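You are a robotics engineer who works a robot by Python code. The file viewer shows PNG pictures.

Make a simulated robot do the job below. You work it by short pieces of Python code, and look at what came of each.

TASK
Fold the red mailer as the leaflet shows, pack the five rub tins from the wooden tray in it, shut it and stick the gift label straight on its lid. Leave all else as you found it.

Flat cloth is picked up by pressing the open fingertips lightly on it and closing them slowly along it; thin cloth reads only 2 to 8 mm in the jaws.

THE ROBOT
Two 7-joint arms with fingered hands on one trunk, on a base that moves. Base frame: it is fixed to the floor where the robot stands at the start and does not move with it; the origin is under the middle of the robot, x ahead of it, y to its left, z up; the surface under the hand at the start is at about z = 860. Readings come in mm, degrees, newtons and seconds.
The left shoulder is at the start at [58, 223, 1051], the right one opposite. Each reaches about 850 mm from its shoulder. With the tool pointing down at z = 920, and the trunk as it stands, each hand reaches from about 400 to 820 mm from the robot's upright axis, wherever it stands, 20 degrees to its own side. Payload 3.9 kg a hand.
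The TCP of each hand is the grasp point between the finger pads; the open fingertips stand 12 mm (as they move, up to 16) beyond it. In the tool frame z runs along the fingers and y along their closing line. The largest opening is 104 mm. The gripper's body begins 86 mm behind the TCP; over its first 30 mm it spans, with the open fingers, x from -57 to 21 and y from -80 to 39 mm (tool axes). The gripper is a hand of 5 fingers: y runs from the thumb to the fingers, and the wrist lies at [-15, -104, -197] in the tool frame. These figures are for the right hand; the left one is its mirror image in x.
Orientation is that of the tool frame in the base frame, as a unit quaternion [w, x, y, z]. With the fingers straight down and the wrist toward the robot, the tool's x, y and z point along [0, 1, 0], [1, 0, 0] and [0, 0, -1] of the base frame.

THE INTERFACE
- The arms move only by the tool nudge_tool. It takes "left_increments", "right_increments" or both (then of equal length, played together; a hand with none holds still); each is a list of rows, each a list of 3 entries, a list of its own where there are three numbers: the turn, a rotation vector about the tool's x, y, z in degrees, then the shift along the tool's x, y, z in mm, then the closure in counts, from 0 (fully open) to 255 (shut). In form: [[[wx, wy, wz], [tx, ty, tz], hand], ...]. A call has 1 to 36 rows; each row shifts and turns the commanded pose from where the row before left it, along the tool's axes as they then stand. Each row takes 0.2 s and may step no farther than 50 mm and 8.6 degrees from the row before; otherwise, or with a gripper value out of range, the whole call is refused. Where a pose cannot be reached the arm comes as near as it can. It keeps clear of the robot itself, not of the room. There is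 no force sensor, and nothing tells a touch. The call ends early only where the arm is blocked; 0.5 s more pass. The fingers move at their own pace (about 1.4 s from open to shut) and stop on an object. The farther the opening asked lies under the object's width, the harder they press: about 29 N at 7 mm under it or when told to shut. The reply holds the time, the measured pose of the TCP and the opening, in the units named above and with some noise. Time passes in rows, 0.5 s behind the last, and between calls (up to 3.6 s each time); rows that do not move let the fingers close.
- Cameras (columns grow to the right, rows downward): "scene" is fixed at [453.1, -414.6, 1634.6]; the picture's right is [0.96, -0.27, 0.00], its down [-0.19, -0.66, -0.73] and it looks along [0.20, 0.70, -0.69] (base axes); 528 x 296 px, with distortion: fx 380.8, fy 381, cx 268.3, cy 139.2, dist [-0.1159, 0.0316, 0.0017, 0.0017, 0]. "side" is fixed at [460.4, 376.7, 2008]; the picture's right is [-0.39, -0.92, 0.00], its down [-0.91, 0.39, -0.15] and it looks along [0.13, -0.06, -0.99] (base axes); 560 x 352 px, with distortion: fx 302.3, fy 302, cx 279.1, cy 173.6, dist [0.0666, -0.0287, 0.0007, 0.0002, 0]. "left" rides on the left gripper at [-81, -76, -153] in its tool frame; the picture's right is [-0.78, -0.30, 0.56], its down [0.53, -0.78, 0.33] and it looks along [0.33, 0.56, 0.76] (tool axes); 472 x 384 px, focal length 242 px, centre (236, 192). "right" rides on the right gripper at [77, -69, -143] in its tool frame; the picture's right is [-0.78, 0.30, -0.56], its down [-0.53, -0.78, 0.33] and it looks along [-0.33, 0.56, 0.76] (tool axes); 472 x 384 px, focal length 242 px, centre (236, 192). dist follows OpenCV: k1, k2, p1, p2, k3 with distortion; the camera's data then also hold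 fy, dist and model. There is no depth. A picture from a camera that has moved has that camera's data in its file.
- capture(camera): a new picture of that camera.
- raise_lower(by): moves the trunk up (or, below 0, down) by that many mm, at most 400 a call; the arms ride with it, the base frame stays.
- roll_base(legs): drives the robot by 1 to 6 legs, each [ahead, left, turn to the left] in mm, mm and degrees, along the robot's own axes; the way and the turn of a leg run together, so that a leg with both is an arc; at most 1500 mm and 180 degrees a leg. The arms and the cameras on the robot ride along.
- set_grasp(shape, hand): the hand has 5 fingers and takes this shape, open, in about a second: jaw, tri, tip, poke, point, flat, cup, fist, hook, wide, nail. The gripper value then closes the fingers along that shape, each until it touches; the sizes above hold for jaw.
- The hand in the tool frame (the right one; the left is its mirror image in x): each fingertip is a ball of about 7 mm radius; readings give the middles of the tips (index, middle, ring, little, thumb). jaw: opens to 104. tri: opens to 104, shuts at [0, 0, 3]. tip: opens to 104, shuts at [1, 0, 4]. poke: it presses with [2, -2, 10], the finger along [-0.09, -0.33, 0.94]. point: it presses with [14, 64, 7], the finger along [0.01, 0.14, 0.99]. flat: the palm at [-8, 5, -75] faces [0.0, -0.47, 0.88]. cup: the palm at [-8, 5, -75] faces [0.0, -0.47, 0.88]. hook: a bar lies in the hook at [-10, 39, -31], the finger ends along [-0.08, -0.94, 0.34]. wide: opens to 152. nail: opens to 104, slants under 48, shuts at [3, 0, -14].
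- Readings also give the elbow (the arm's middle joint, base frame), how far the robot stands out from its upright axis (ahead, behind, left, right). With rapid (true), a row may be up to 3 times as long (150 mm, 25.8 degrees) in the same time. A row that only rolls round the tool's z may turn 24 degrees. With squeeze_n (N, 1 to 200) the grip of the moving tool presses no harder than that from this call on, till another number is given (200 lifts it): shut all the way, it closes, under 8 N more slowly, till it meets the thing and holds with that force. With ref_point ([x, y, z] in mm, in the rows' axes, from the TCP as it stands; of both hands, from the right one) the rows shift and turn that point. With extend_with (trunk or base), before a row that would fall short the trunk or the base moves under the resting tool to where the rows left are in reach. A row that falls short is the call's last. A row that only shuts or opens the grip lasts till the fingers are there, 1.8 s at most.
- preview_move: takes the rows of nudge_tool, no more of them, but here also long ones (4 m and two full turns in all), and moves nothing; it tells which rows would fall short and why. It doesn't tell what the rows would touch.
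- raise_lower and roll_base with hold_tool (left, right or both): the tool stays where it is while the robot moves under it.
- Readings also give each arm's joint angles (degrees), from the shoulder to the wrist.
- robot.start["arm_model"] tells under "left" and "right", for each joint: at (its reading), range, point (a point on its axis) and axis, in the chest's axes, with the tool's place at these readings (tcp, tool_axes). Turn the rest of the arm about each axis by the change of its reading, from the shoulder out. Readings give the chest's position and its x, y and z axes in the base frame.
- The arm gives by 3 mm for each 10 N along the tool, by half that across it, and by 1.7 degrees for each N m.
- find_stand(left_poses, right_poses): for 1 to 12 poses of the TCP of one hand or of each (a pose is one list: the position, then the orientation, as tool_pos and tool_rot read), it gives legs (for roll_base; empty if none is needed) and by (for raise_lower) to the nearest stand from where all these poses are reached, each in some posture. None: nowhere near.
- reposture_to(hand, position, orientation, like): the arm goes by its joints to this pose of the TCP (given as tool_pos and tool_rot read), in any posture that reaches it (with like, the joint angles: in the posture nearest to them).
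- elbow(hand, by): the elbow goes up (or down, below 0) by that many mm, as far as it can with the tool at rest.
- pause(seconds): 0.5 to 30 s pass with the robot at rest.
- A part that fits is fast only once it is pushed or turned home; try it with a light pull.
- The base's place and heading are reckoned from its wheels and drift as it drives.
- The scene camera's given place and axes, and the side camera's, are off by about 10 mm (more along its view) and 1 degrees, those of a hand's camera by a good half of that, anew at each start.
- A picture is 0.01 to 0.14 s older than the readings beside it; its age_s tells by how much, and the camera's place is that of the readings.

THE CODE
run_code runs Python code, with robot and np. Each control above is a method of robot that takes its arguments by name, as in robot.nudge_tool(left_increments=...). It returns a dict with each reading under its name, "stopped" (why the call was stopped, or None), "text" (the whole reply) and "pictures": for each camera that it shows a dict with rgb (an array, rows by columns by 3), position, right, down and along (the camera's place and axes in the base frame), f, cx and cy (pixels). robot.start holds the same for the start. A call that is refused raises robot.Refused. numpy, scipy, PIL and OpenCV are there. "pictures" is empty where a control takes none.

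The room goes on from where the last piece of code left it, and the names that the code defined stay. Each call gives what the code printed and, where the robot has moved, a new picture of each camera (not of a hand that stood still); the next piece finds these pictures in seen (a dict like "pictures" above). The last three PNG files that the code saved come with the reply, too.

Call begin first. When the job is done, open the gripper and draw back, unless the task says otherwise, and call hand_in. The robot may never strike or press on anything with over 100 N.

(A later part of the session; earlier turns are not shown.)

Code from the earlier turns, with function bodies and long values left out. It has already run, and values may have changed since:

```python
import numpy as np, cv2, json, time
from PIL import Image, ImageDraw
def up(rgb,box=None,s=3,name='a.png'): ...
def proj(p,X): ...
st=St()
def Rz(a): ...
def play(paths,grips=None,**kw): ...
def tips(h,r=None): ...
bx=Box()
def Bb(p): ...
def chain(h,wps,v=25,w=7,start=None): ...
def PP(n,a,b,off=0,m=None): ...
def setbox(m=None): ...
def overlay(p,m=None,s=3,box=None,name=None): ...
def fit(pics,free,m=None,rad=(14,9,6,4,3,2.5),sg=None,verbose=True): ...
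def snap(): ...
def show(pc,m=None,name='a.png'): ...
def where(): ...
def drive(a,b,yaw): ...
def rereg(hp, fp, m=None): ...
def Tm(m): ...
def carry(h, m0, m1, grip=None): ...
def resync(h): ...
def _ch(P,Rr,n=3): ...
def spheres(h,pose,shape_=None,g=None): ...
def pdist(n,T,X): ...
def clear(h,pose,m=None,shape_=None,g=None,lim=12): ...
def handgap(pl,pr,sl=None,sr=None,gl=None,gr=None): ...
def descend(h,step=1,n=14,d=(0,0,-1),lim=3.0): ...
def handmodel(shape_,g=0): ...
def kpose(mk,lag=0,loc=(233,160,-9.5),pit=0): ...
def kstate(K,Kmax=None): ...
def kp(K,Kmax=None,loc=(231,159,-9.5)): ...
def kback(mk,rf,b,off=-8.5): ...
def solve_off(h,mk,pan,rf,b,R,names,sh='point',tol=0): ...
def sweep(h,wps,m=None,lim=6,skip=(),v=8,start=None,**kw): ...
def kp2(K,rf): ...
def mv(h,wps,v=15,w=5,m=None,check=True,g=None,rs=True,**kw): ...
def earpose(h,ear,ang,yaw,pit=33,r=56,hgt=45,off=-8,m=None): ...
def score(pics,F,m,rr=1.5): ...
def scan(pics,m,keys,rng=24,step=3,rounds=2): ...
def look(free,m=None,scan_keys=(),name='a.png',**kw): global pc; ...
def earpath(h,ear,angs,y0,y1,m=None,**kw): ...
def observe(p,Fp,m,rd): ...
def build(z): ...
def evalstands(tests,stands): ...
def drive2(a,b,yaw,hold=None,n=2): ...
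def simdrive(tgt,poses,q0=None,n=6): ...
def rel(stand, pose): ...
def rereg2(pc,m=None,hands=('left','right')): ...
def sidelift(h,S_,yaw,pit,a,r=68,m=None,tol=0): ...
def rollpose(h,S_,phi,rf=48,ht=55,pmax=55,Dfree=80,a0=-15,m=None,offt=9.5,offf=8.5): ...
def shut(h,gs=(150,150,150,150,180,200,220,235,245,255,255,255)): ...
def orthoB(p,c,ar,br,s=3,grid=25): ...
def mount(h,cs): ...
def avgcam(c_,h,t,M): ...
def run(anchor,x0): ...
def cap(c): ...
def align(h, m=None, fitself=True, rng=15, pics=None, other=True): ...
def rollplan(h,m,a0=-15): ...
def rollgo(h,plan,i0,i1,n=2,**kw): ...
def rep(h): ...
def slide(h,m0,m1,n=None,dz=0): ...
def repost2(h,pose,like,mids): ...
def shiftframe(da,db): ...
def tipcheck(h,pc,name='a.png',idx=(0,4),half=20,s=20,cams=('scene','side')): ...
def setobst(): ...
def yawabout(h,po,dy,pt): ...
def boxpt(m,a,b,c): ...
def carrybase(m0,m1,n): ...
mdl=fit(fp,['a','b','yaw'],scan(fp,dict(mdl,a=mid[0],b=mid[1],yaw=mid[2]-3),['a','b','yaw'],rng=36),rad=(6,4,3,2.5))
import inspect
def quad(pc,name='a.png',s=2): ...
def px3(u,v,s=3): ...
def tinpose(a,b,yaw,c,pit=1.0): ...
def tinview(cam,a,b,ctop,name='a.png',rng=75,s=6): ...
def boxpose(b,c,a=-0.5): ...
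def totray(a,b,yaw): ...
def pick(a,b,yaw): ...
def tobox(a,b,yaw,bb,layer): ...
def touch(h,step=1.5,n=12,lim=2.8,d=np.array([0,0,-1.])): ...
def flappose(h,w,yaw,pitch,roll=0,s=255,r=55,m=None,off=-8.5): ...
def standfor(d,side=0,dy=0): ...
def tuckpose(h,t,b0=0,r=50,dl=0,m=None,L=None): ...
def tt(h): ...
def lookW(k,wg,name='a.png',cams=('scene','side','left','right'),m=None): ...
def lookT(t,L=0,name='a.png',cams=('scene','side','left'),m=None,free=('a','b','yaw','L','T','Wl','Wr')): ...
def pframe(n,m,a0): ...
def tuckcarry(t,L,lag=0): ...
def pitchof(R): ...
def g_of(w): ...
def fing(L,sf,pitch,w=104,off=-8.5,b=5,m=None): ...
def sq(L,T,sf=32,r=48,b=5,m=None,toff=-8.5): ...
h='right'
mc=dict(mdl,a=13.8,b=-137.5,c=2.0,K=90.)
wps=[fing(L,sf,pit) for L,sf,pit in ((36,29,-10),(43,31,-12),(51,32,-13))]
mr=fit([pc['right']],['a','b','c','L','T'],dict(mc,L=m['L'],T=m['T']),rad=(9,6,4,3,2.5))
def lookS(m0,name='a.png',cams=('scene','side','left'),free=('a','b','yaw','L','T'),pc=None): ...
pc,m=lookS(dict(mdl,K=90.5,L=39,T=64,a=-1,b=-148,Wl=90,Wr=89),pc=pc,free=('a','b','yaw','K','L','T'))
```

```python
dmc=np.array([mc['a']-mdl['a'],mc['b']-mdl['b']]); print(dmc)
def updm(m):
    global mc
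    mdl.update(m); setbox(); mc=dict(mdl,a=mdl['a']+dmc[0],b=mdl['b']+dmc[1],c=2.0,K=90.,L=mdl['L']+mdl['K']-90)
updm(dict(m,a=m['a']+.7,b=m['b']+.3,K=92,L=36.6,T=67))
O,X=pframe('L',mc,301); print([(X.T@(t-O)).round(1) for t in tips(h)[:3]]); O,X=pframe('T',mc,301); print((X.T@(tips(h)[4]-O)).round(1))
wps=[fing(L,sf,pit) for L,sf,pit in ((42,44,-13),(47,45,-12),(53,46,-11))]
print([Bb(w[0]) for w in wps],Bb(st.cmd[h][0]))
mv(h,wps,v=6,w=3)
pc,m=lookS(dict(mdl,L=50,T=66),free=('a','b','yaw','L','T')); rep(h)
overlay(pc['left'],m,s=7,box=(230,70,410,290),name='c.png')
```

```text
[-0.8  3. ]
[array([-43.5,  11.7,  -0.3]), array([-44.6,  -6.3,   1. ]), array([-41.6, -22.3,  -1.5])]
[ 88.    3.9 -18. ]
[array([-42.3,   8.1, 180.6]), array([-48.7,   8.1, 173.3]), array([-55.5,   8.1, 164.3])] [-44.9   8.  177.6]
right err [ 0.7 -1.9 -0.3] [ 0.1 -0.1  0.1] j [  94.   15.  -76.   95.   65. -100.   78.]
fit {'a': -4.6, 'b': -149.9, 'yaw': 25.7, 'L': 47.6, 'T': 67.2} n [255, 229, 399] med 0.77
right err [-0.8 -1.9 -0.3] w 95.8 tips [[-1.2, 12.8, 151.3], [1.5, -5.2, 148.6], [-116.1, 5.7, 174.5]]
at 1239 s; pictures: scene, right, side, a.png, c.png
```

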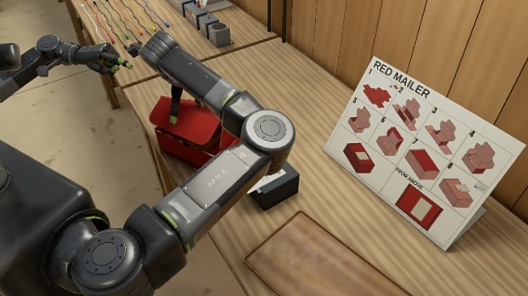

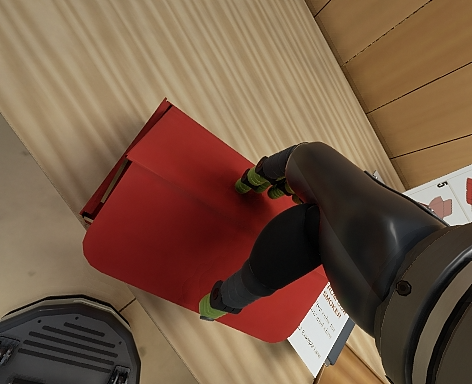

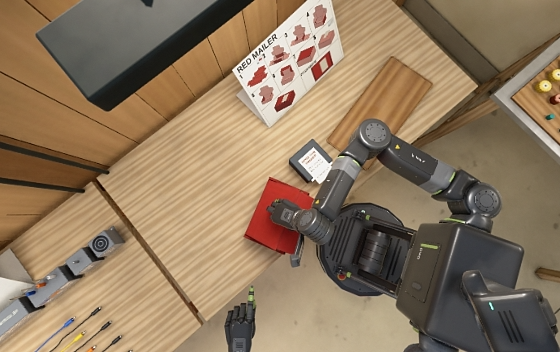

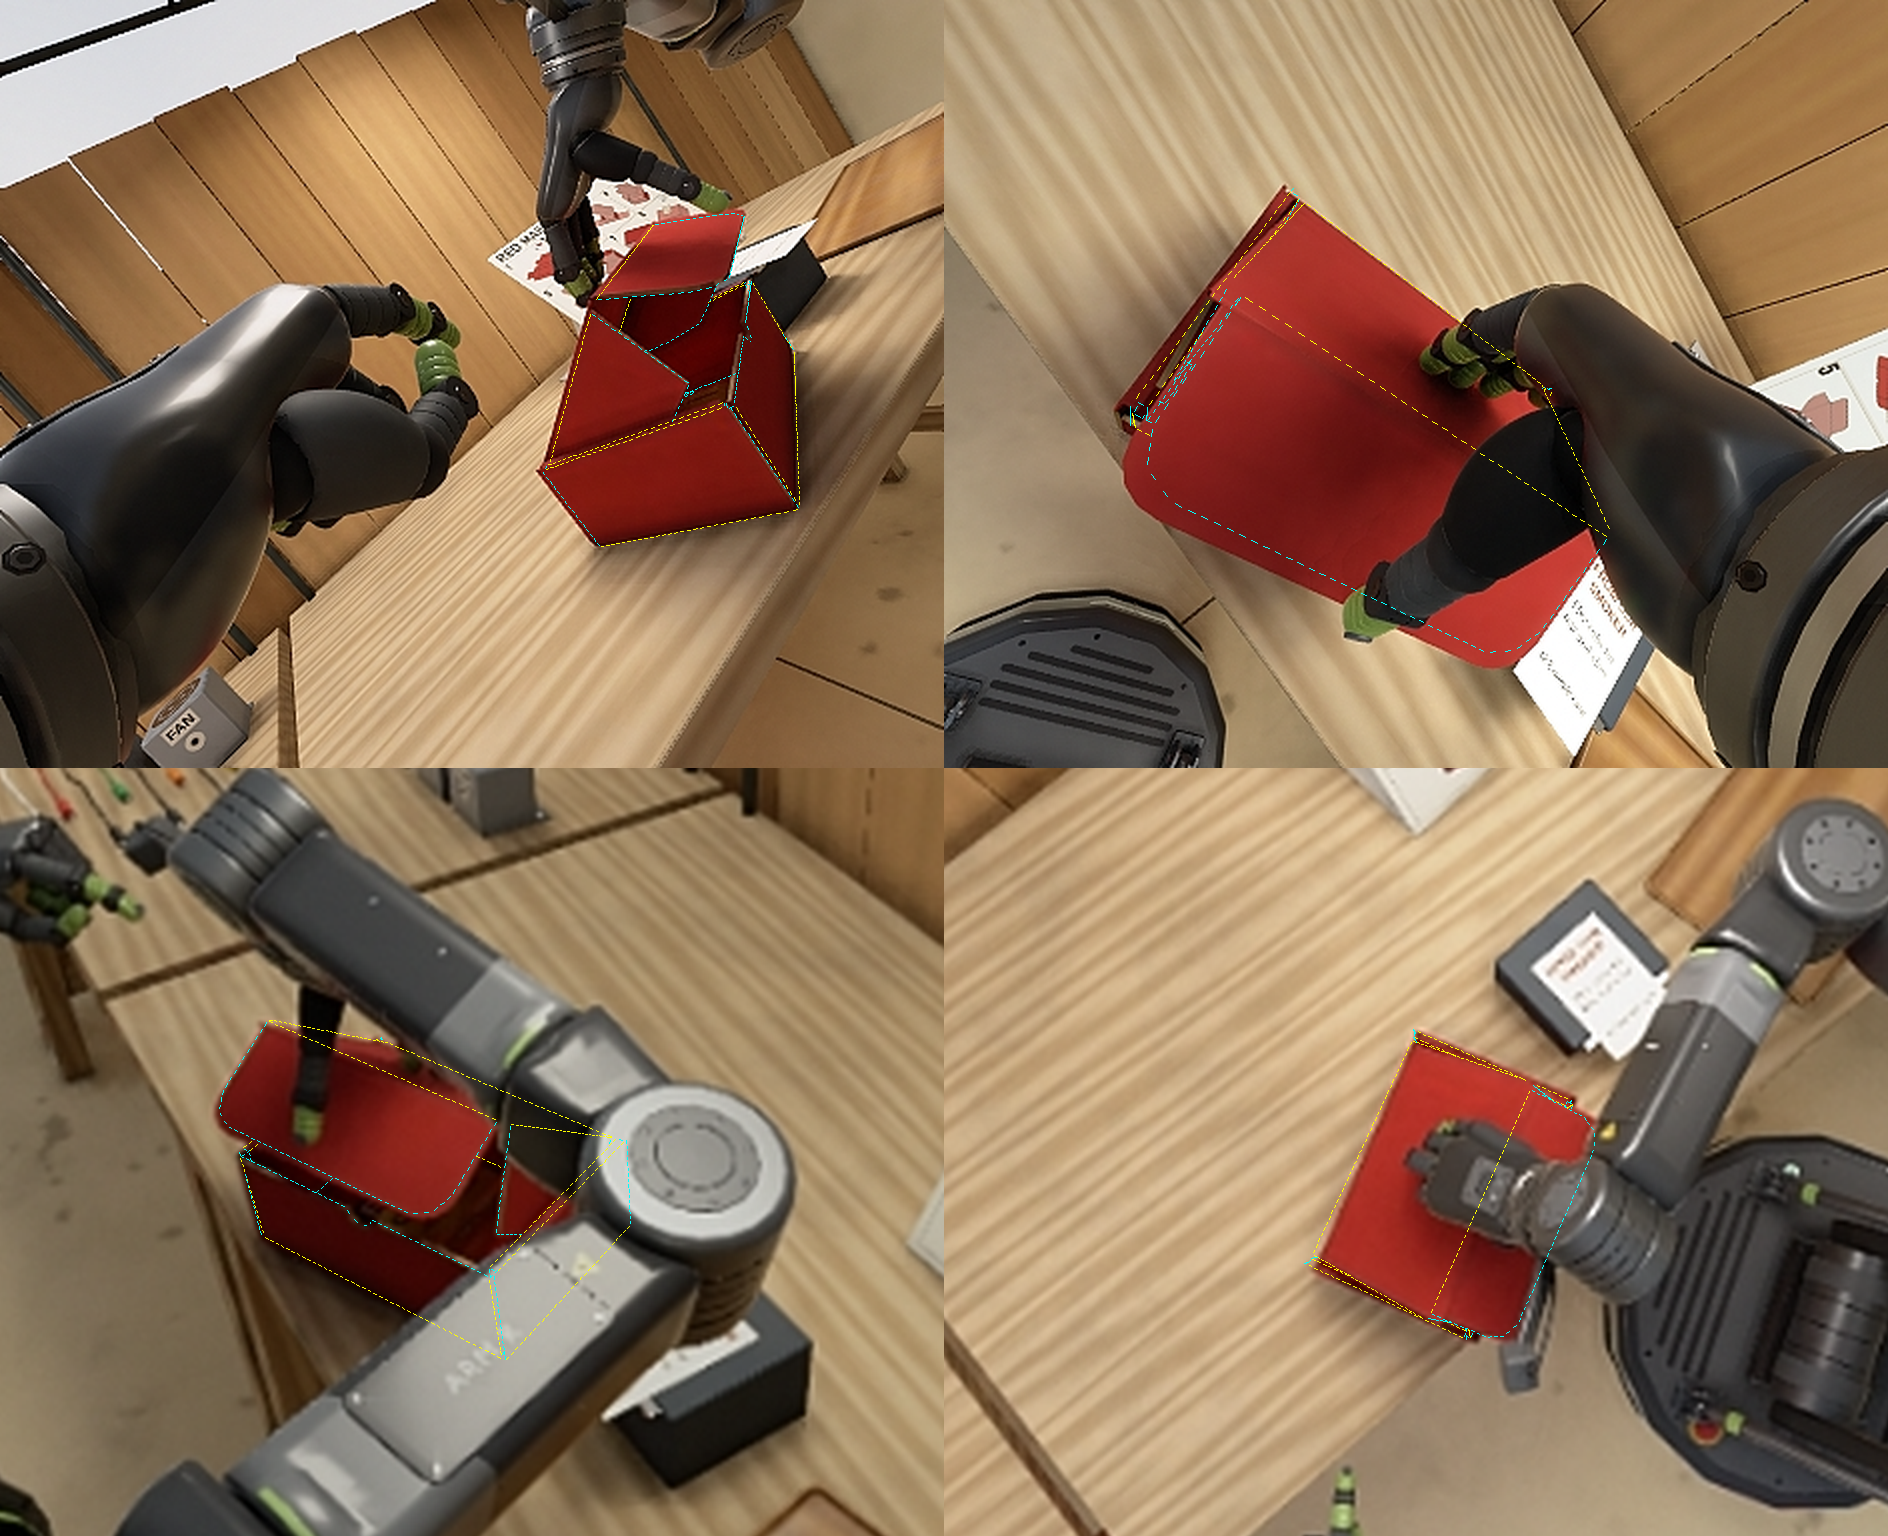

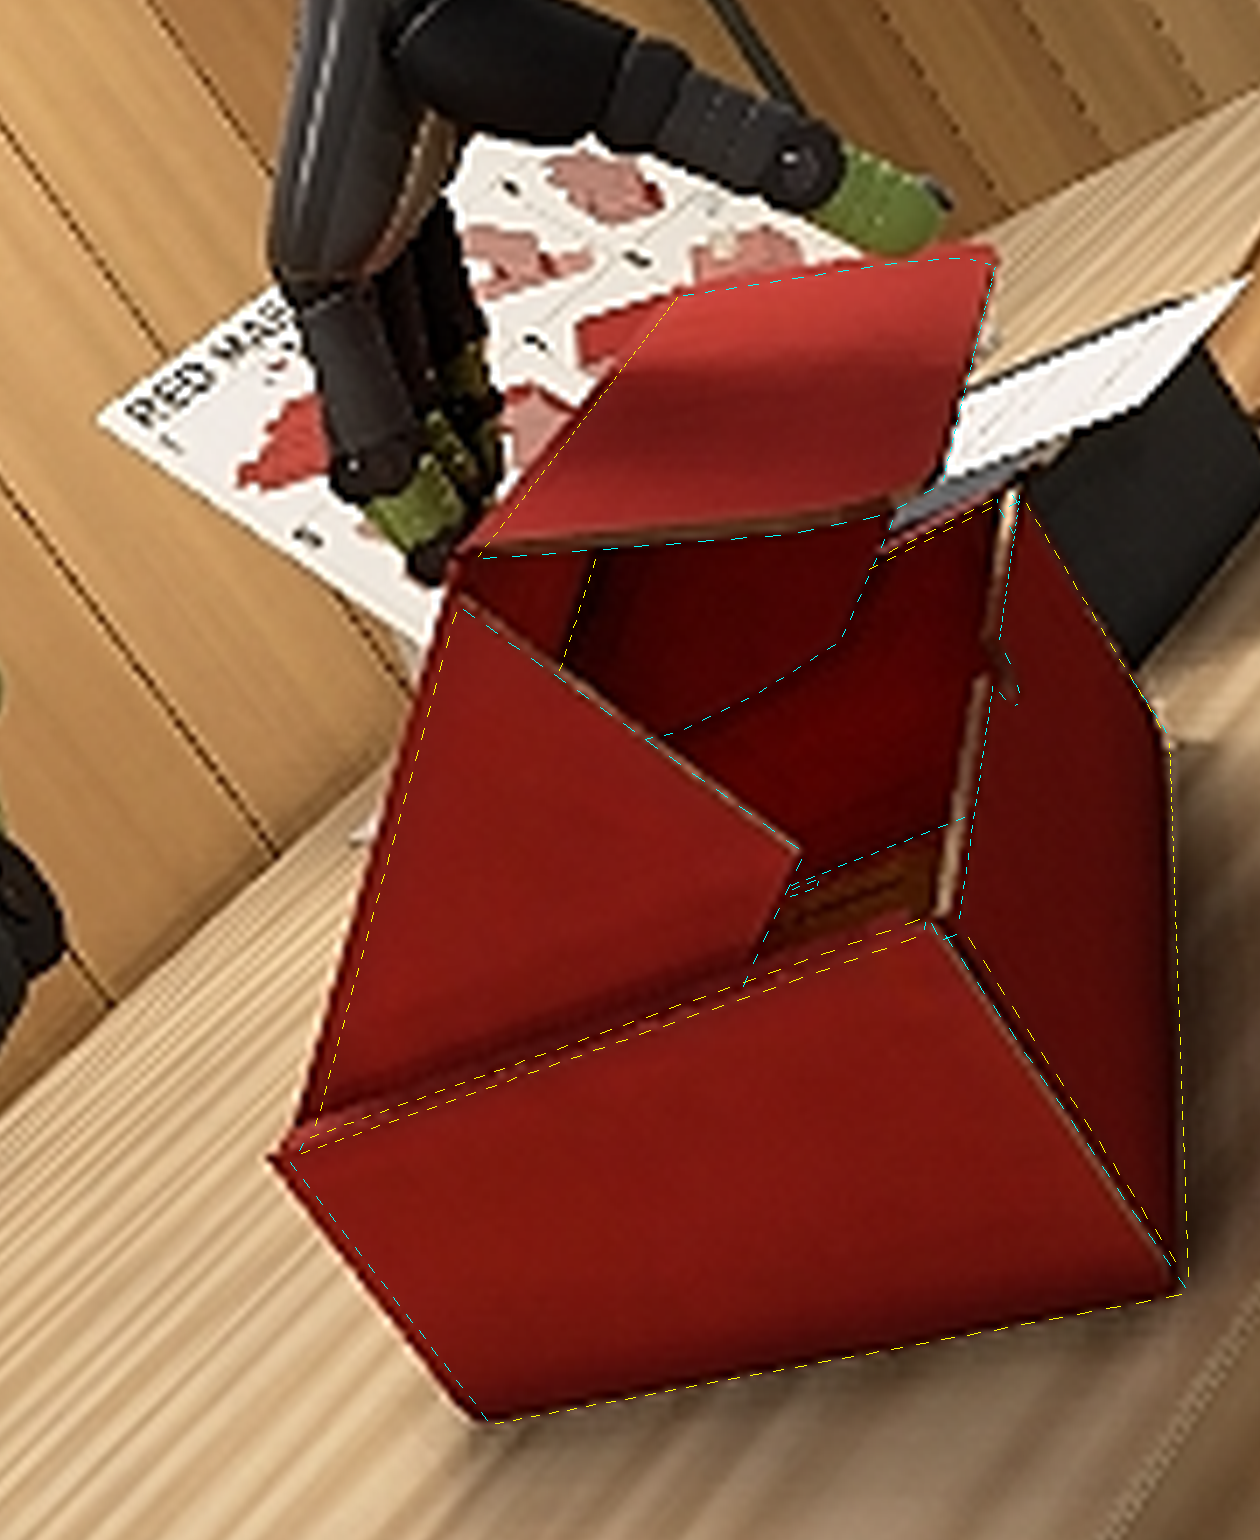

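```python
mg=dict(mdl,K=90.5,L=50,T=65,c=2.0); d=Rz(26)[:2,:2]@[-4,4]; mg.update(a=mg['a']+d[0],b=mg['b']+d[1])
for fr in (['a','b','L','T'],['a','b','c','L','T'],['a','b','c','yaw','T']):
    mr=fit([pc['right']],fr,mg,rad=(9,6,4,3,2.5))
    O,X=pframe('L',mr,301); print([(X.T@(t-O)).round(1) for t in tips(h)[:3]]); O,X=pframe('T',mr,301); print((X.T@(tips(h)[4]-O)).round(1))
overlay(pc['right'],mr,s=3,name='a.png')
# where the left camera sees the right fingertips, against their readings
im=Image.fromarray(pc['left']['rgb'].astype(np.uint8)).crop((260,70,400,180)).resize((1400,1100),Image.BICUBIC); dr=ImageDraw.Draw(im)
for t in tips(h)[[0,1,4]]:
    u=(proj(pc['left'],t)+.5-[260,70])*10; rr=7*242/np.linalg.norm(t-pc['left']['position'])*10; dr.ellipse([u[0]-rr,u[1]-rr,u[0]+rr,u[1]+rr],outline=(0,255,255),width=2)
im.save('b.png')
```

```text
fit {'a': -10.1, 'b': -149.0, 'L': 50.3, 'T': 61.8} n [262] med 0.54
[array([-48.9,   9.6,  -9.8]), array([-52.8,  -8.4,  -9.4]), array([-49.9, -24.1, -12.6])]
[ 65.4   2.5 -27.1]
fit {'a': -10.1, 'b': -149.1, 'c': 2.1, 'L': 50.3, 'T': 61.8} n [261] med 0.45
[array([-49. ,   9.6,  -9.7]), array([-52.9,  -8.4,  -9.3]), array([-50. , -24.1, -12.6])]
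[ 65.4   2.5 -27. ]
fit {'a': -10.3, 'b': -149.2, 'c': 1.9, 'yaw': 25.7, 'T': 61.9} n [257] med 0.48
[array([-49. ,   9.7,  -9.6]), array([-52.9,  -8.3,  -9.2]), array([-50.1, -24. , -12.5])]
[ 65.8   2.2 -26.5]
at 1239 s; pictures: a.png, b.png
```

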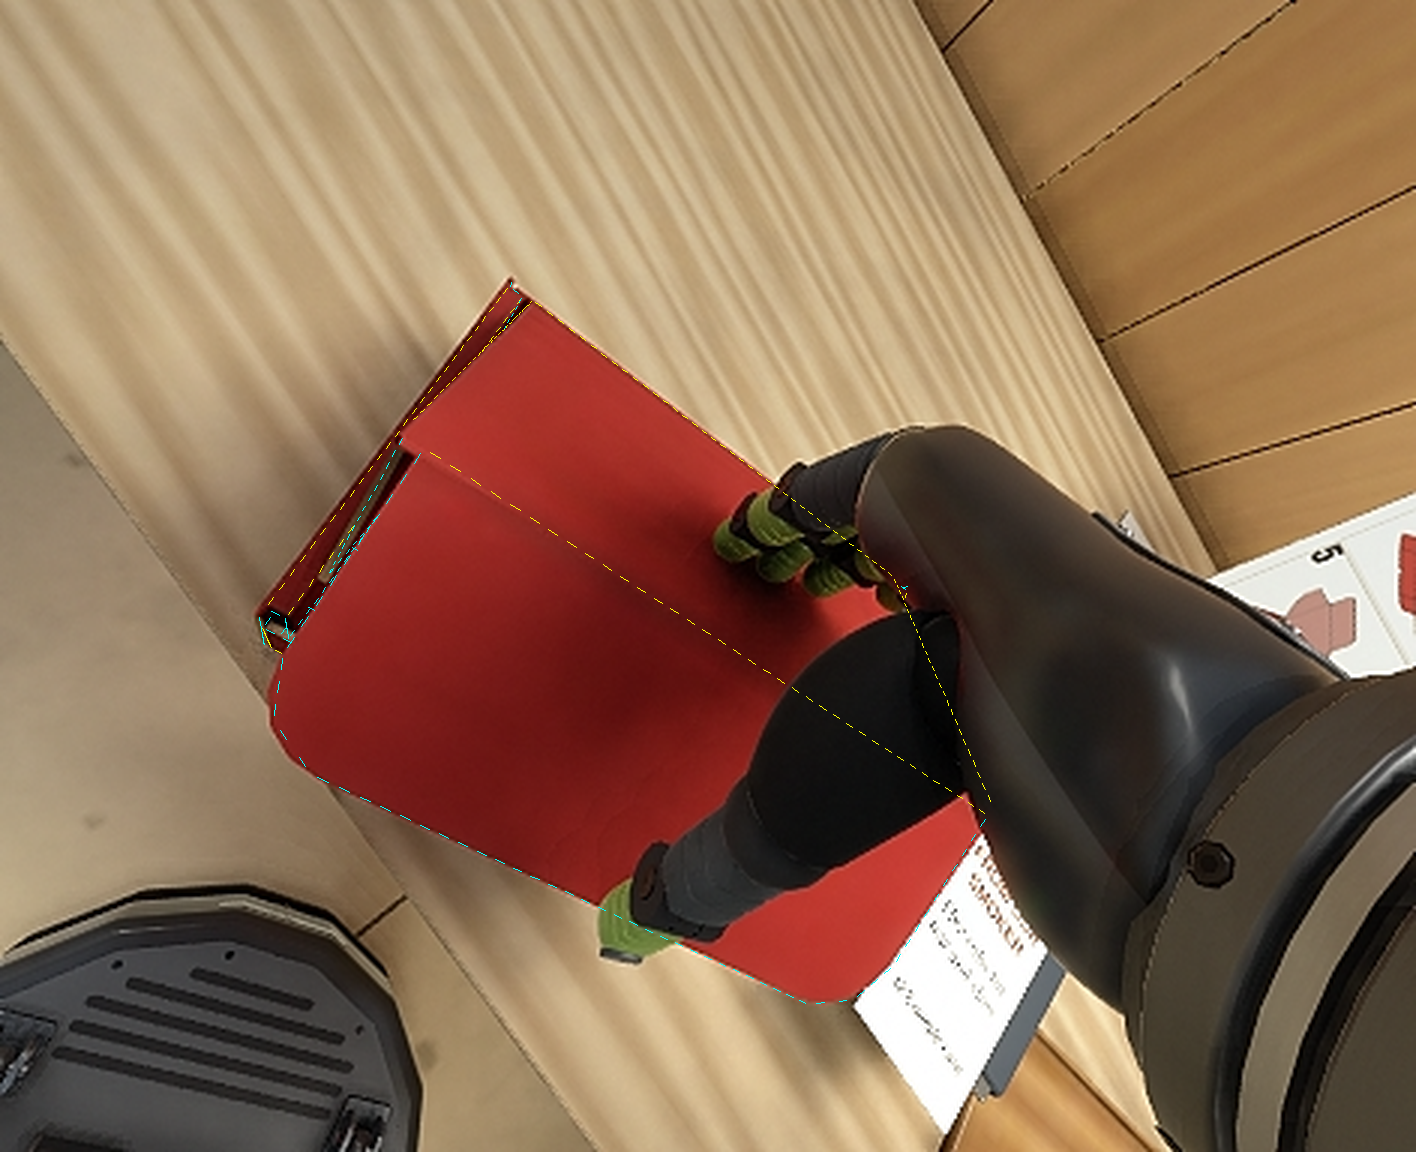

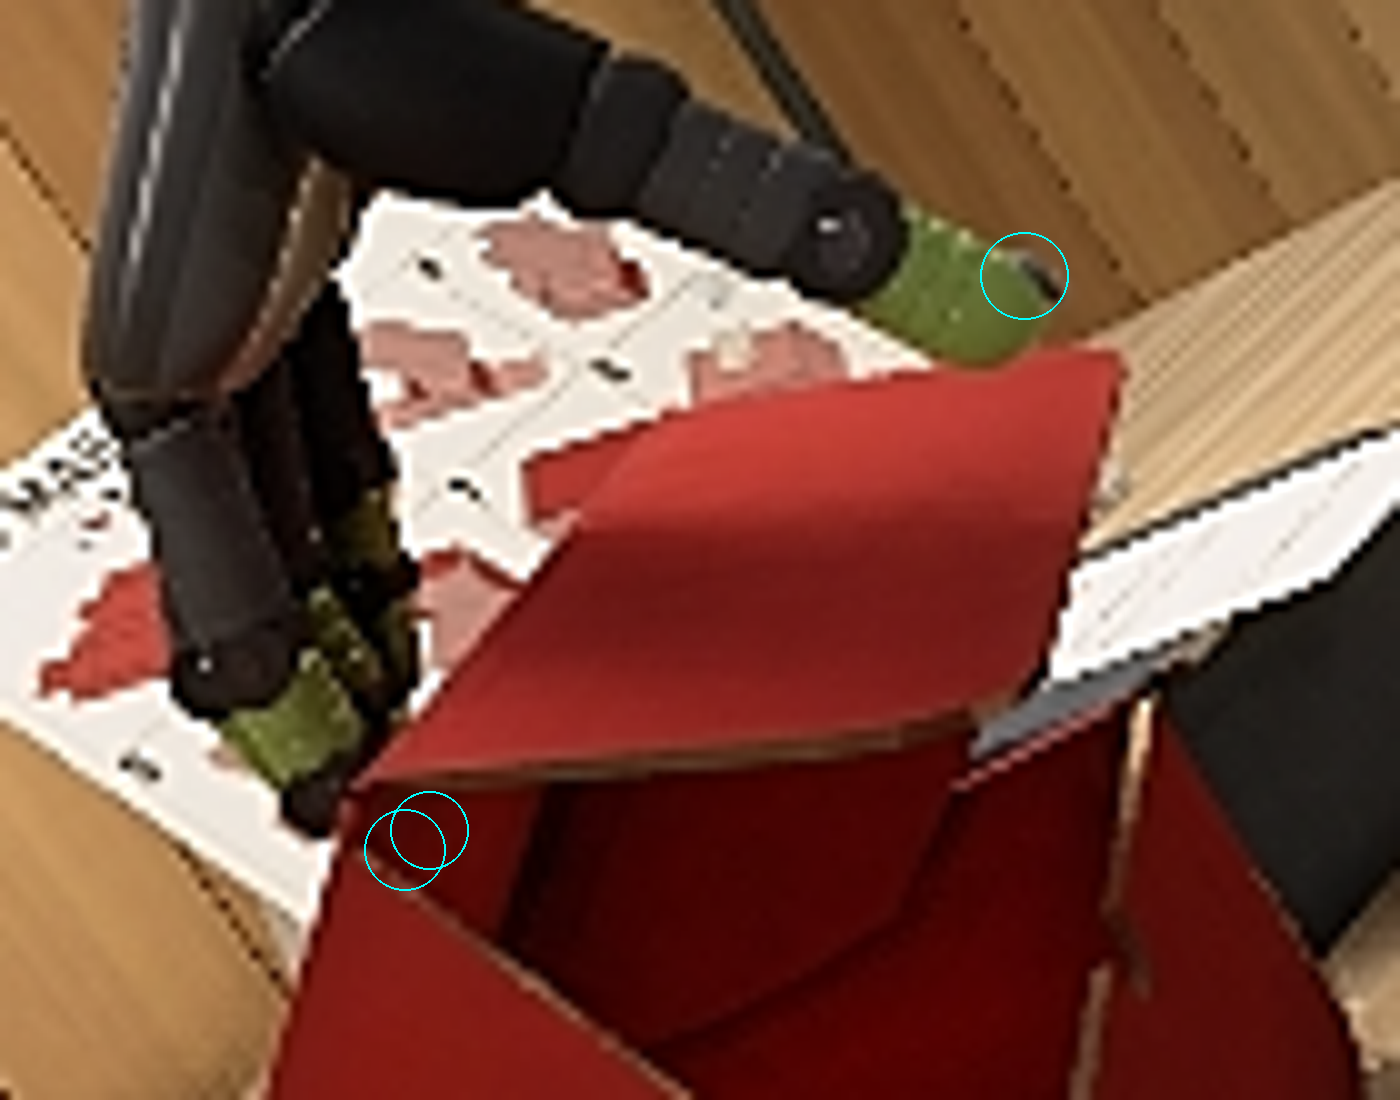

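```python
mc=dict(mr,a=-10.1,b=-149.1,c=2.0,yaw=25.8,L=50.3); mdl.update(yaw=25.8); setbox()
def sq(L,T,sf=51,r=48,b=3,m=None,toff=-8.5,foff=-9.5):
    m=dict(m or mc,L=L,T=T); Pf=PP('L',301-sf,b,foff,m); Pt=PP('T',301+r,b,toff,m)
    d=bx.R.T@(Pf-Pt); pit=np.degrees(np.arctan2(d[2],d[0]))-1; w=np.linalg.norm(d)-14
    return fing(L,sf,pit,w,off=foff,b=b,m=m),w,pit
def sqrun(states,sub=2):
    # states: (pose,w); the grip only changes by 8 counts or more
    P_=[];G_=[]; last=st.cmd[h]; g=st.grip[h]
    for po,w in states:
        gn=g_of(w)
        if abs(gn-g)>=8: g=gn
        seg=chain(h,[po],v=4,w=2.5,start=last); P_+=seg; G_+=[g]*len(seg); last=po
    print(len(P_),G_); return play({h:P_},{h:G_})
S=[]
for L,T,r_,to in ((50.3,62,62,-22),(50.3,62,58,-18),(50.3,62,54,-14),(50.3,62,51,-11),(50.3,62,48,-8.5),(50.5,72,48,-8.5),(51,82,48,-8.5),(52,91,48,-8.5)):
    po,w,pit=sq(L,T,r=r_,toff=to); S.append((po,w)); print(L,T,round(w,1),g_of(w),round(pit,1),Bb(po[0]))
print(Bb(st.cmd[h][0]))
r=sqrun(S[:5]); rep(h)
pc=snap(); mr=fit([pc['right']],['a','b','L','T'],dict(mc,T=62),rad=(9,6,4,3,2.5))
def offs(mr):
    O,X=pframe('L',mr,301); print('fingers',[(X.T@(t-O)).round(1) for t in tips(h)[:3]]); O,X=pframe('T',mr,301); print('thumb',(X.T@(tips(h)[4]-O)).round(1))
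offs(mr); overlay(pc['right'],mr,s=3,name='a.png'); up(pc['left']['rgb'],box=(230,70,410,290),s=6,name='b.png')
```

```text
50.3 62 99.2 12 -11.8 [-54.5   6.2 164.9]
50.3 62 93.7 25 -11.2 [-52.    6.2 163.8]
50.3 62 88.1 39 -10.5 [-49.4   6.2 162.7]
50.3 62 84.0 49 -10.0 [-47.5   6.2 161.9]
50.3 62 80.1 59 -9.6 [-45.7   6.2 161.3]
50.5 72 76.7 67 -4.6 [-45.    6.2 156.9]
51 82 72.5 77 0.7 [-44.    6.2 152.1]
52 91 68.2 88 6.0 [-43.1   6.2 147.1]
[-55.6   8.  164.3]
5 [12, 25, 39, 49, 59]
right err [-1.4  0.1  0.5] w 77.4 tips [[-5.8, 12.3, 149.9], [0.4, -3.7, 148.7], [-88.9, 6.3, 166.0]]
fit {'a': -17.2, 'b': -151.6, 'L': 46.8, 'T': 65.2} n [207] med 0.6
fingers [array([-51.7,   8.4,  -4.9]), array([-57. ,  -7.6,  -8.1]), array([-52.2, -24.8,  -8.8])]
thumb [44.6  2.3 -1.8]
at 1243 s; pictures: scene, right, side, a.png, b.png
```

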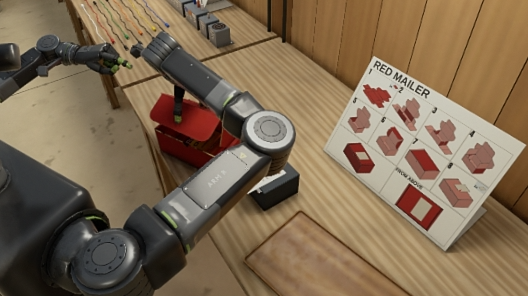

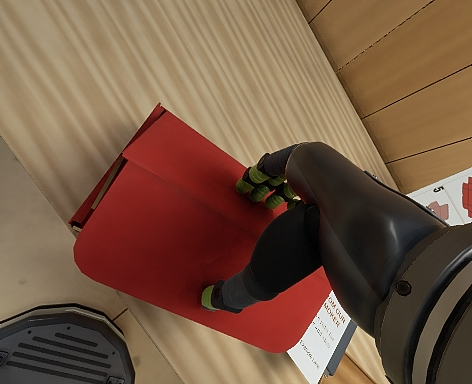

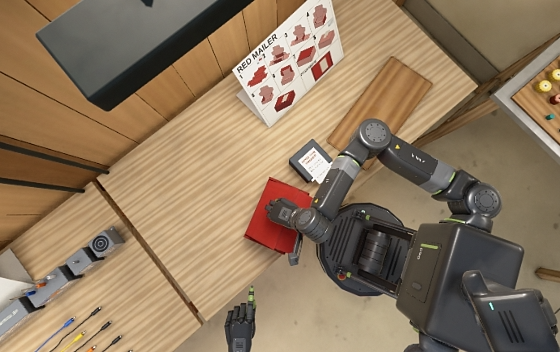

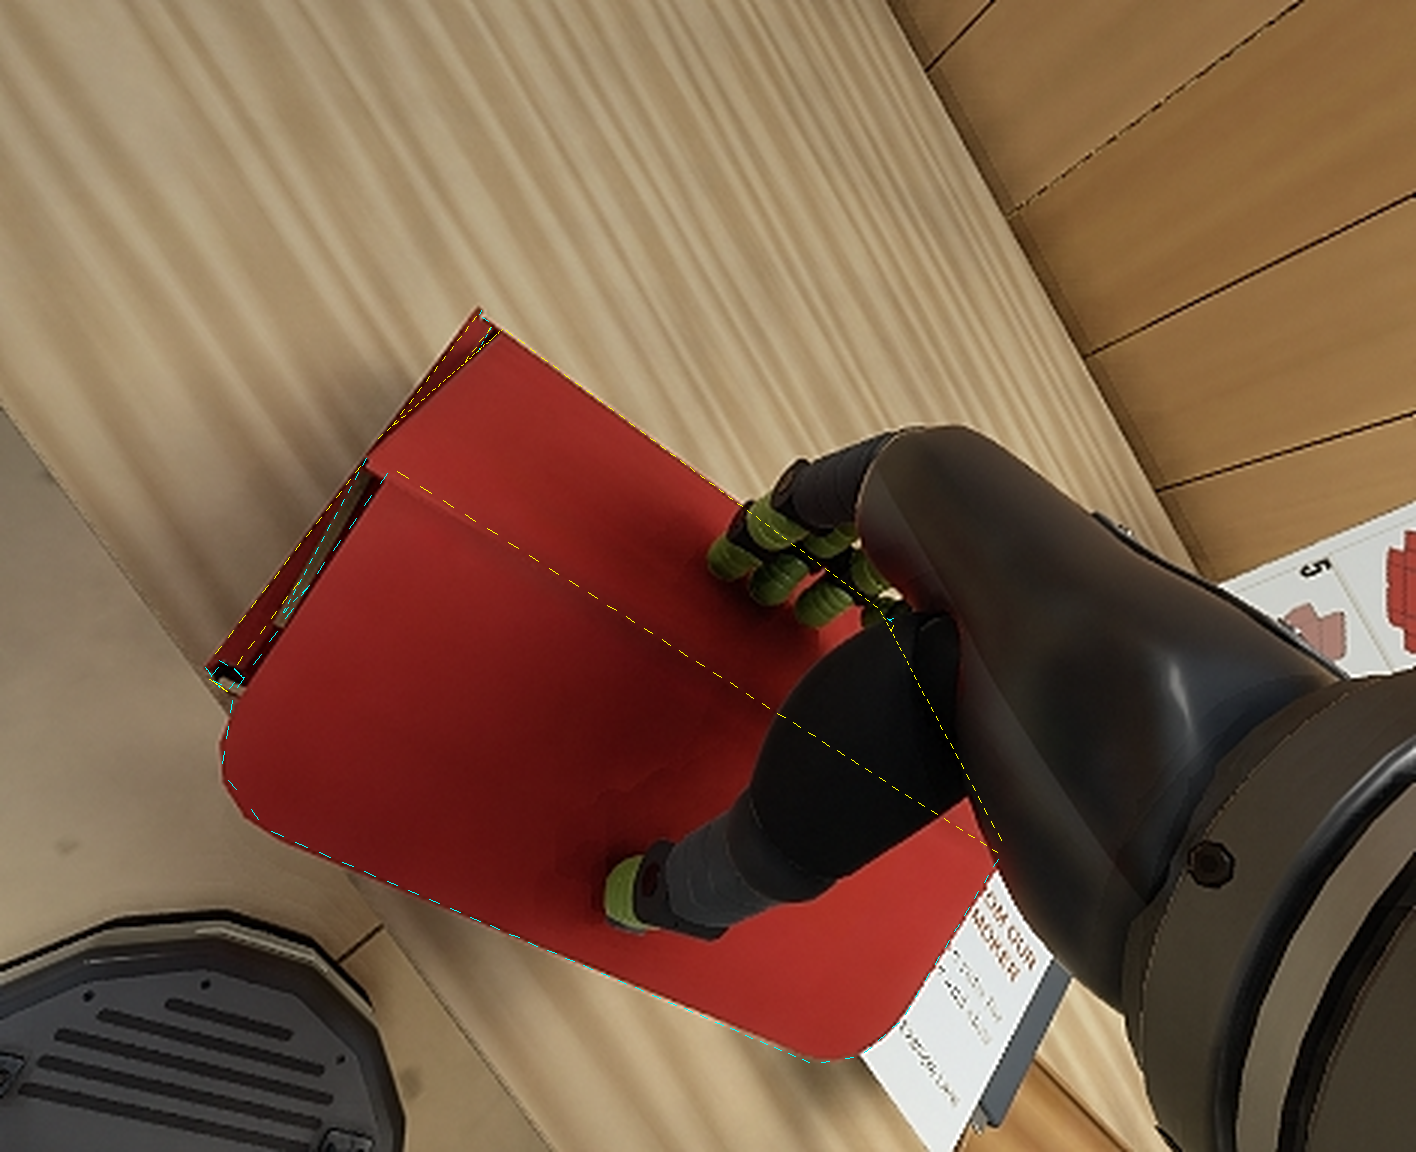

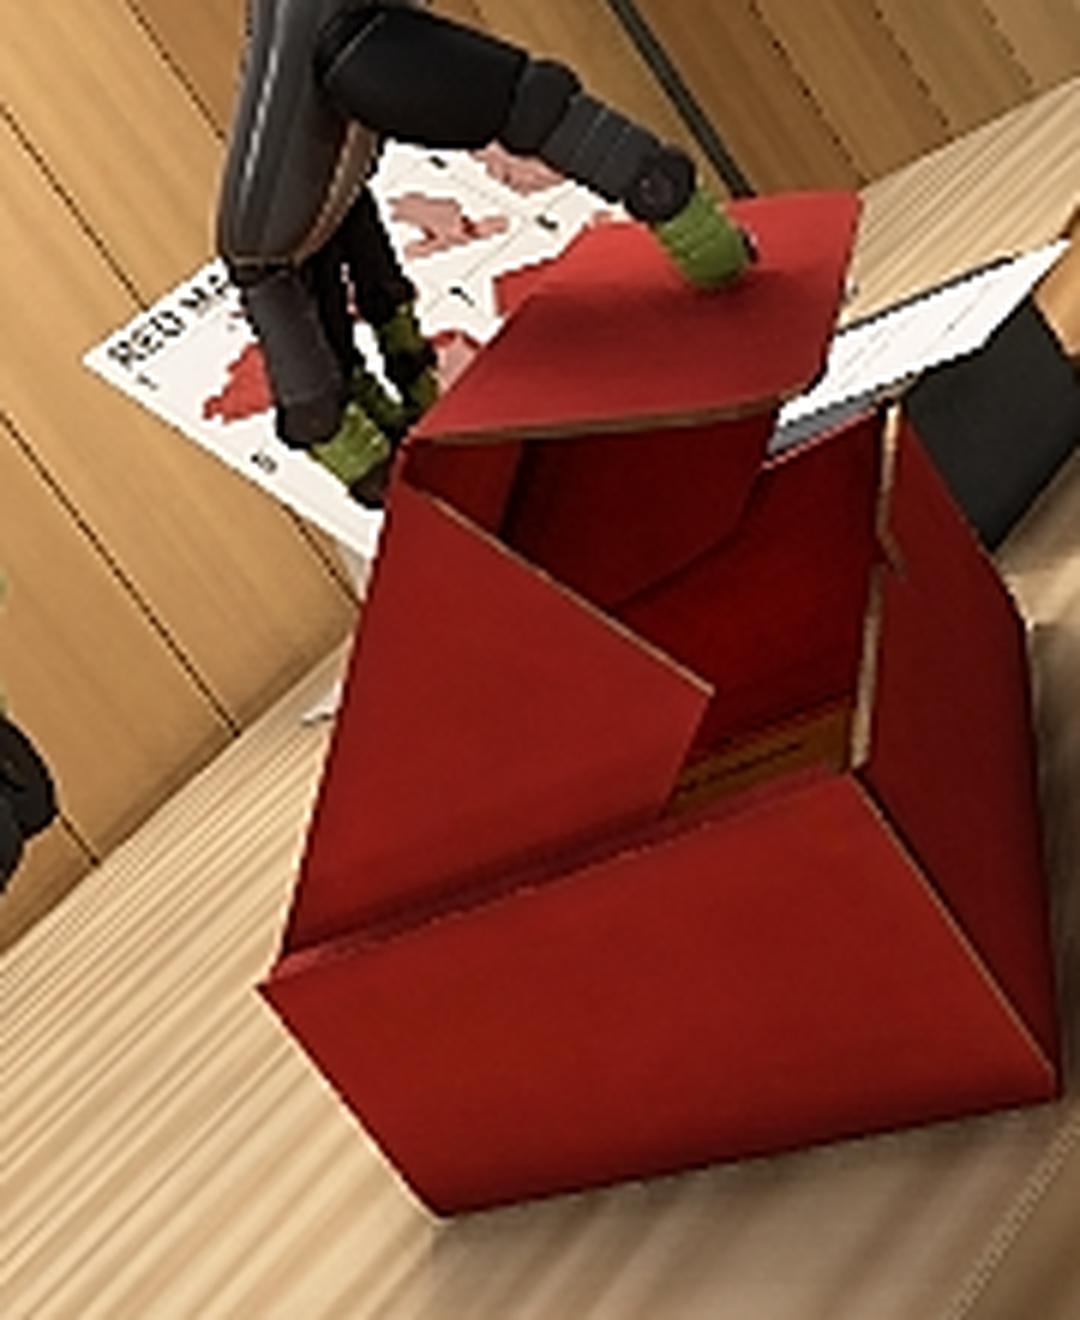

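```python
mc.update(a=-17,b=-151.5)
def lookL(m0,name='b.png',pc=None):
    pc=pc or snap(); P3=[pc[c] for c in ('scene','side','left')]
    m=scan(P3,dict(m0),['a','b','L','T'],rng=12,step=2,rounds=2)
    m=fit(P3,['a','b','yaw','L','T'],m,rad=(6,4,3,2.5)); overlay(pc['left'],m,s=6,box=(240,80,440,300),name=name); return pc,m
pc,m=lookL(dict(mdl,K=91,L=48,T=66,a=-9,b=-152),pc=pc)
class SQ: pass
sqs=SQ(); sqs.w=80.1
def sqstep(s0,states,sf=54,r=46):
    (p0_,R0_),w0,pit0=sq(*s0,sf=sf,r=r); pc_,Rc=st.cmd[h]; pitc=pitchof(Rc); out=[]
    for s in states:
        (p1_,R1_),w1,pit1=sq(*s,sf=sf,r=r); out.append(((pc_+p1_-p0_,R1_@R0_.T@Rc),sqs.w+w1-w0))
    sqs.w=out[-1][1]
    P_=[];G_=[]; last=st.cmd[h]; g=st.grip[h]
    for po,w in out:
        seg=chain(h,[po],v=3,w=2,start=last); gn=g_of(w)
        gs=[g]*len(seg)
        if abs(gn-g)>=8: g=gn; gs[-1]=g
        P_+=seg; G_+=gs; last=po
    print('w',round(sqs.w,1),'g',g_of(sqs.w),G_,'pitch',round(pitchof(last[1]),1)); return play({h:P_},{h:G_})
sqstep((48,66),[(49,75),(50,83),(51,90)]); rep(h)
pc,m=lookL(dict(m,L=50,T=88),name='c.png'); up(pc['right']['rgb'],s=2,name='a.png')
```

```text
fit {'a': -11.4, 'b': -153.4, 'yaw': 26.2, 'L': 46.0, 'T': 70.7} n [269, 236, 421] med 0.72
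w 69.9 g 83 [59, 59, 67, 67, 67, 75, 75, 75, 83] pitch 4.1
right err [-1.8  0.6  2.4] w 69.1 tips [[-6.4, 12.8, 148.6], [-5.8, -3.7, 149.2], [-87.9, 7.0, 143.5]]
fit {'a': -11.0, 'b': -153.4, 'yaw': 26.3, 'L': 48.9, 'T': 92.6} n [202, 256, 394] med 0.7
at 1245 s; pictures: scene, right, side, b.png, c.png, a.png
```

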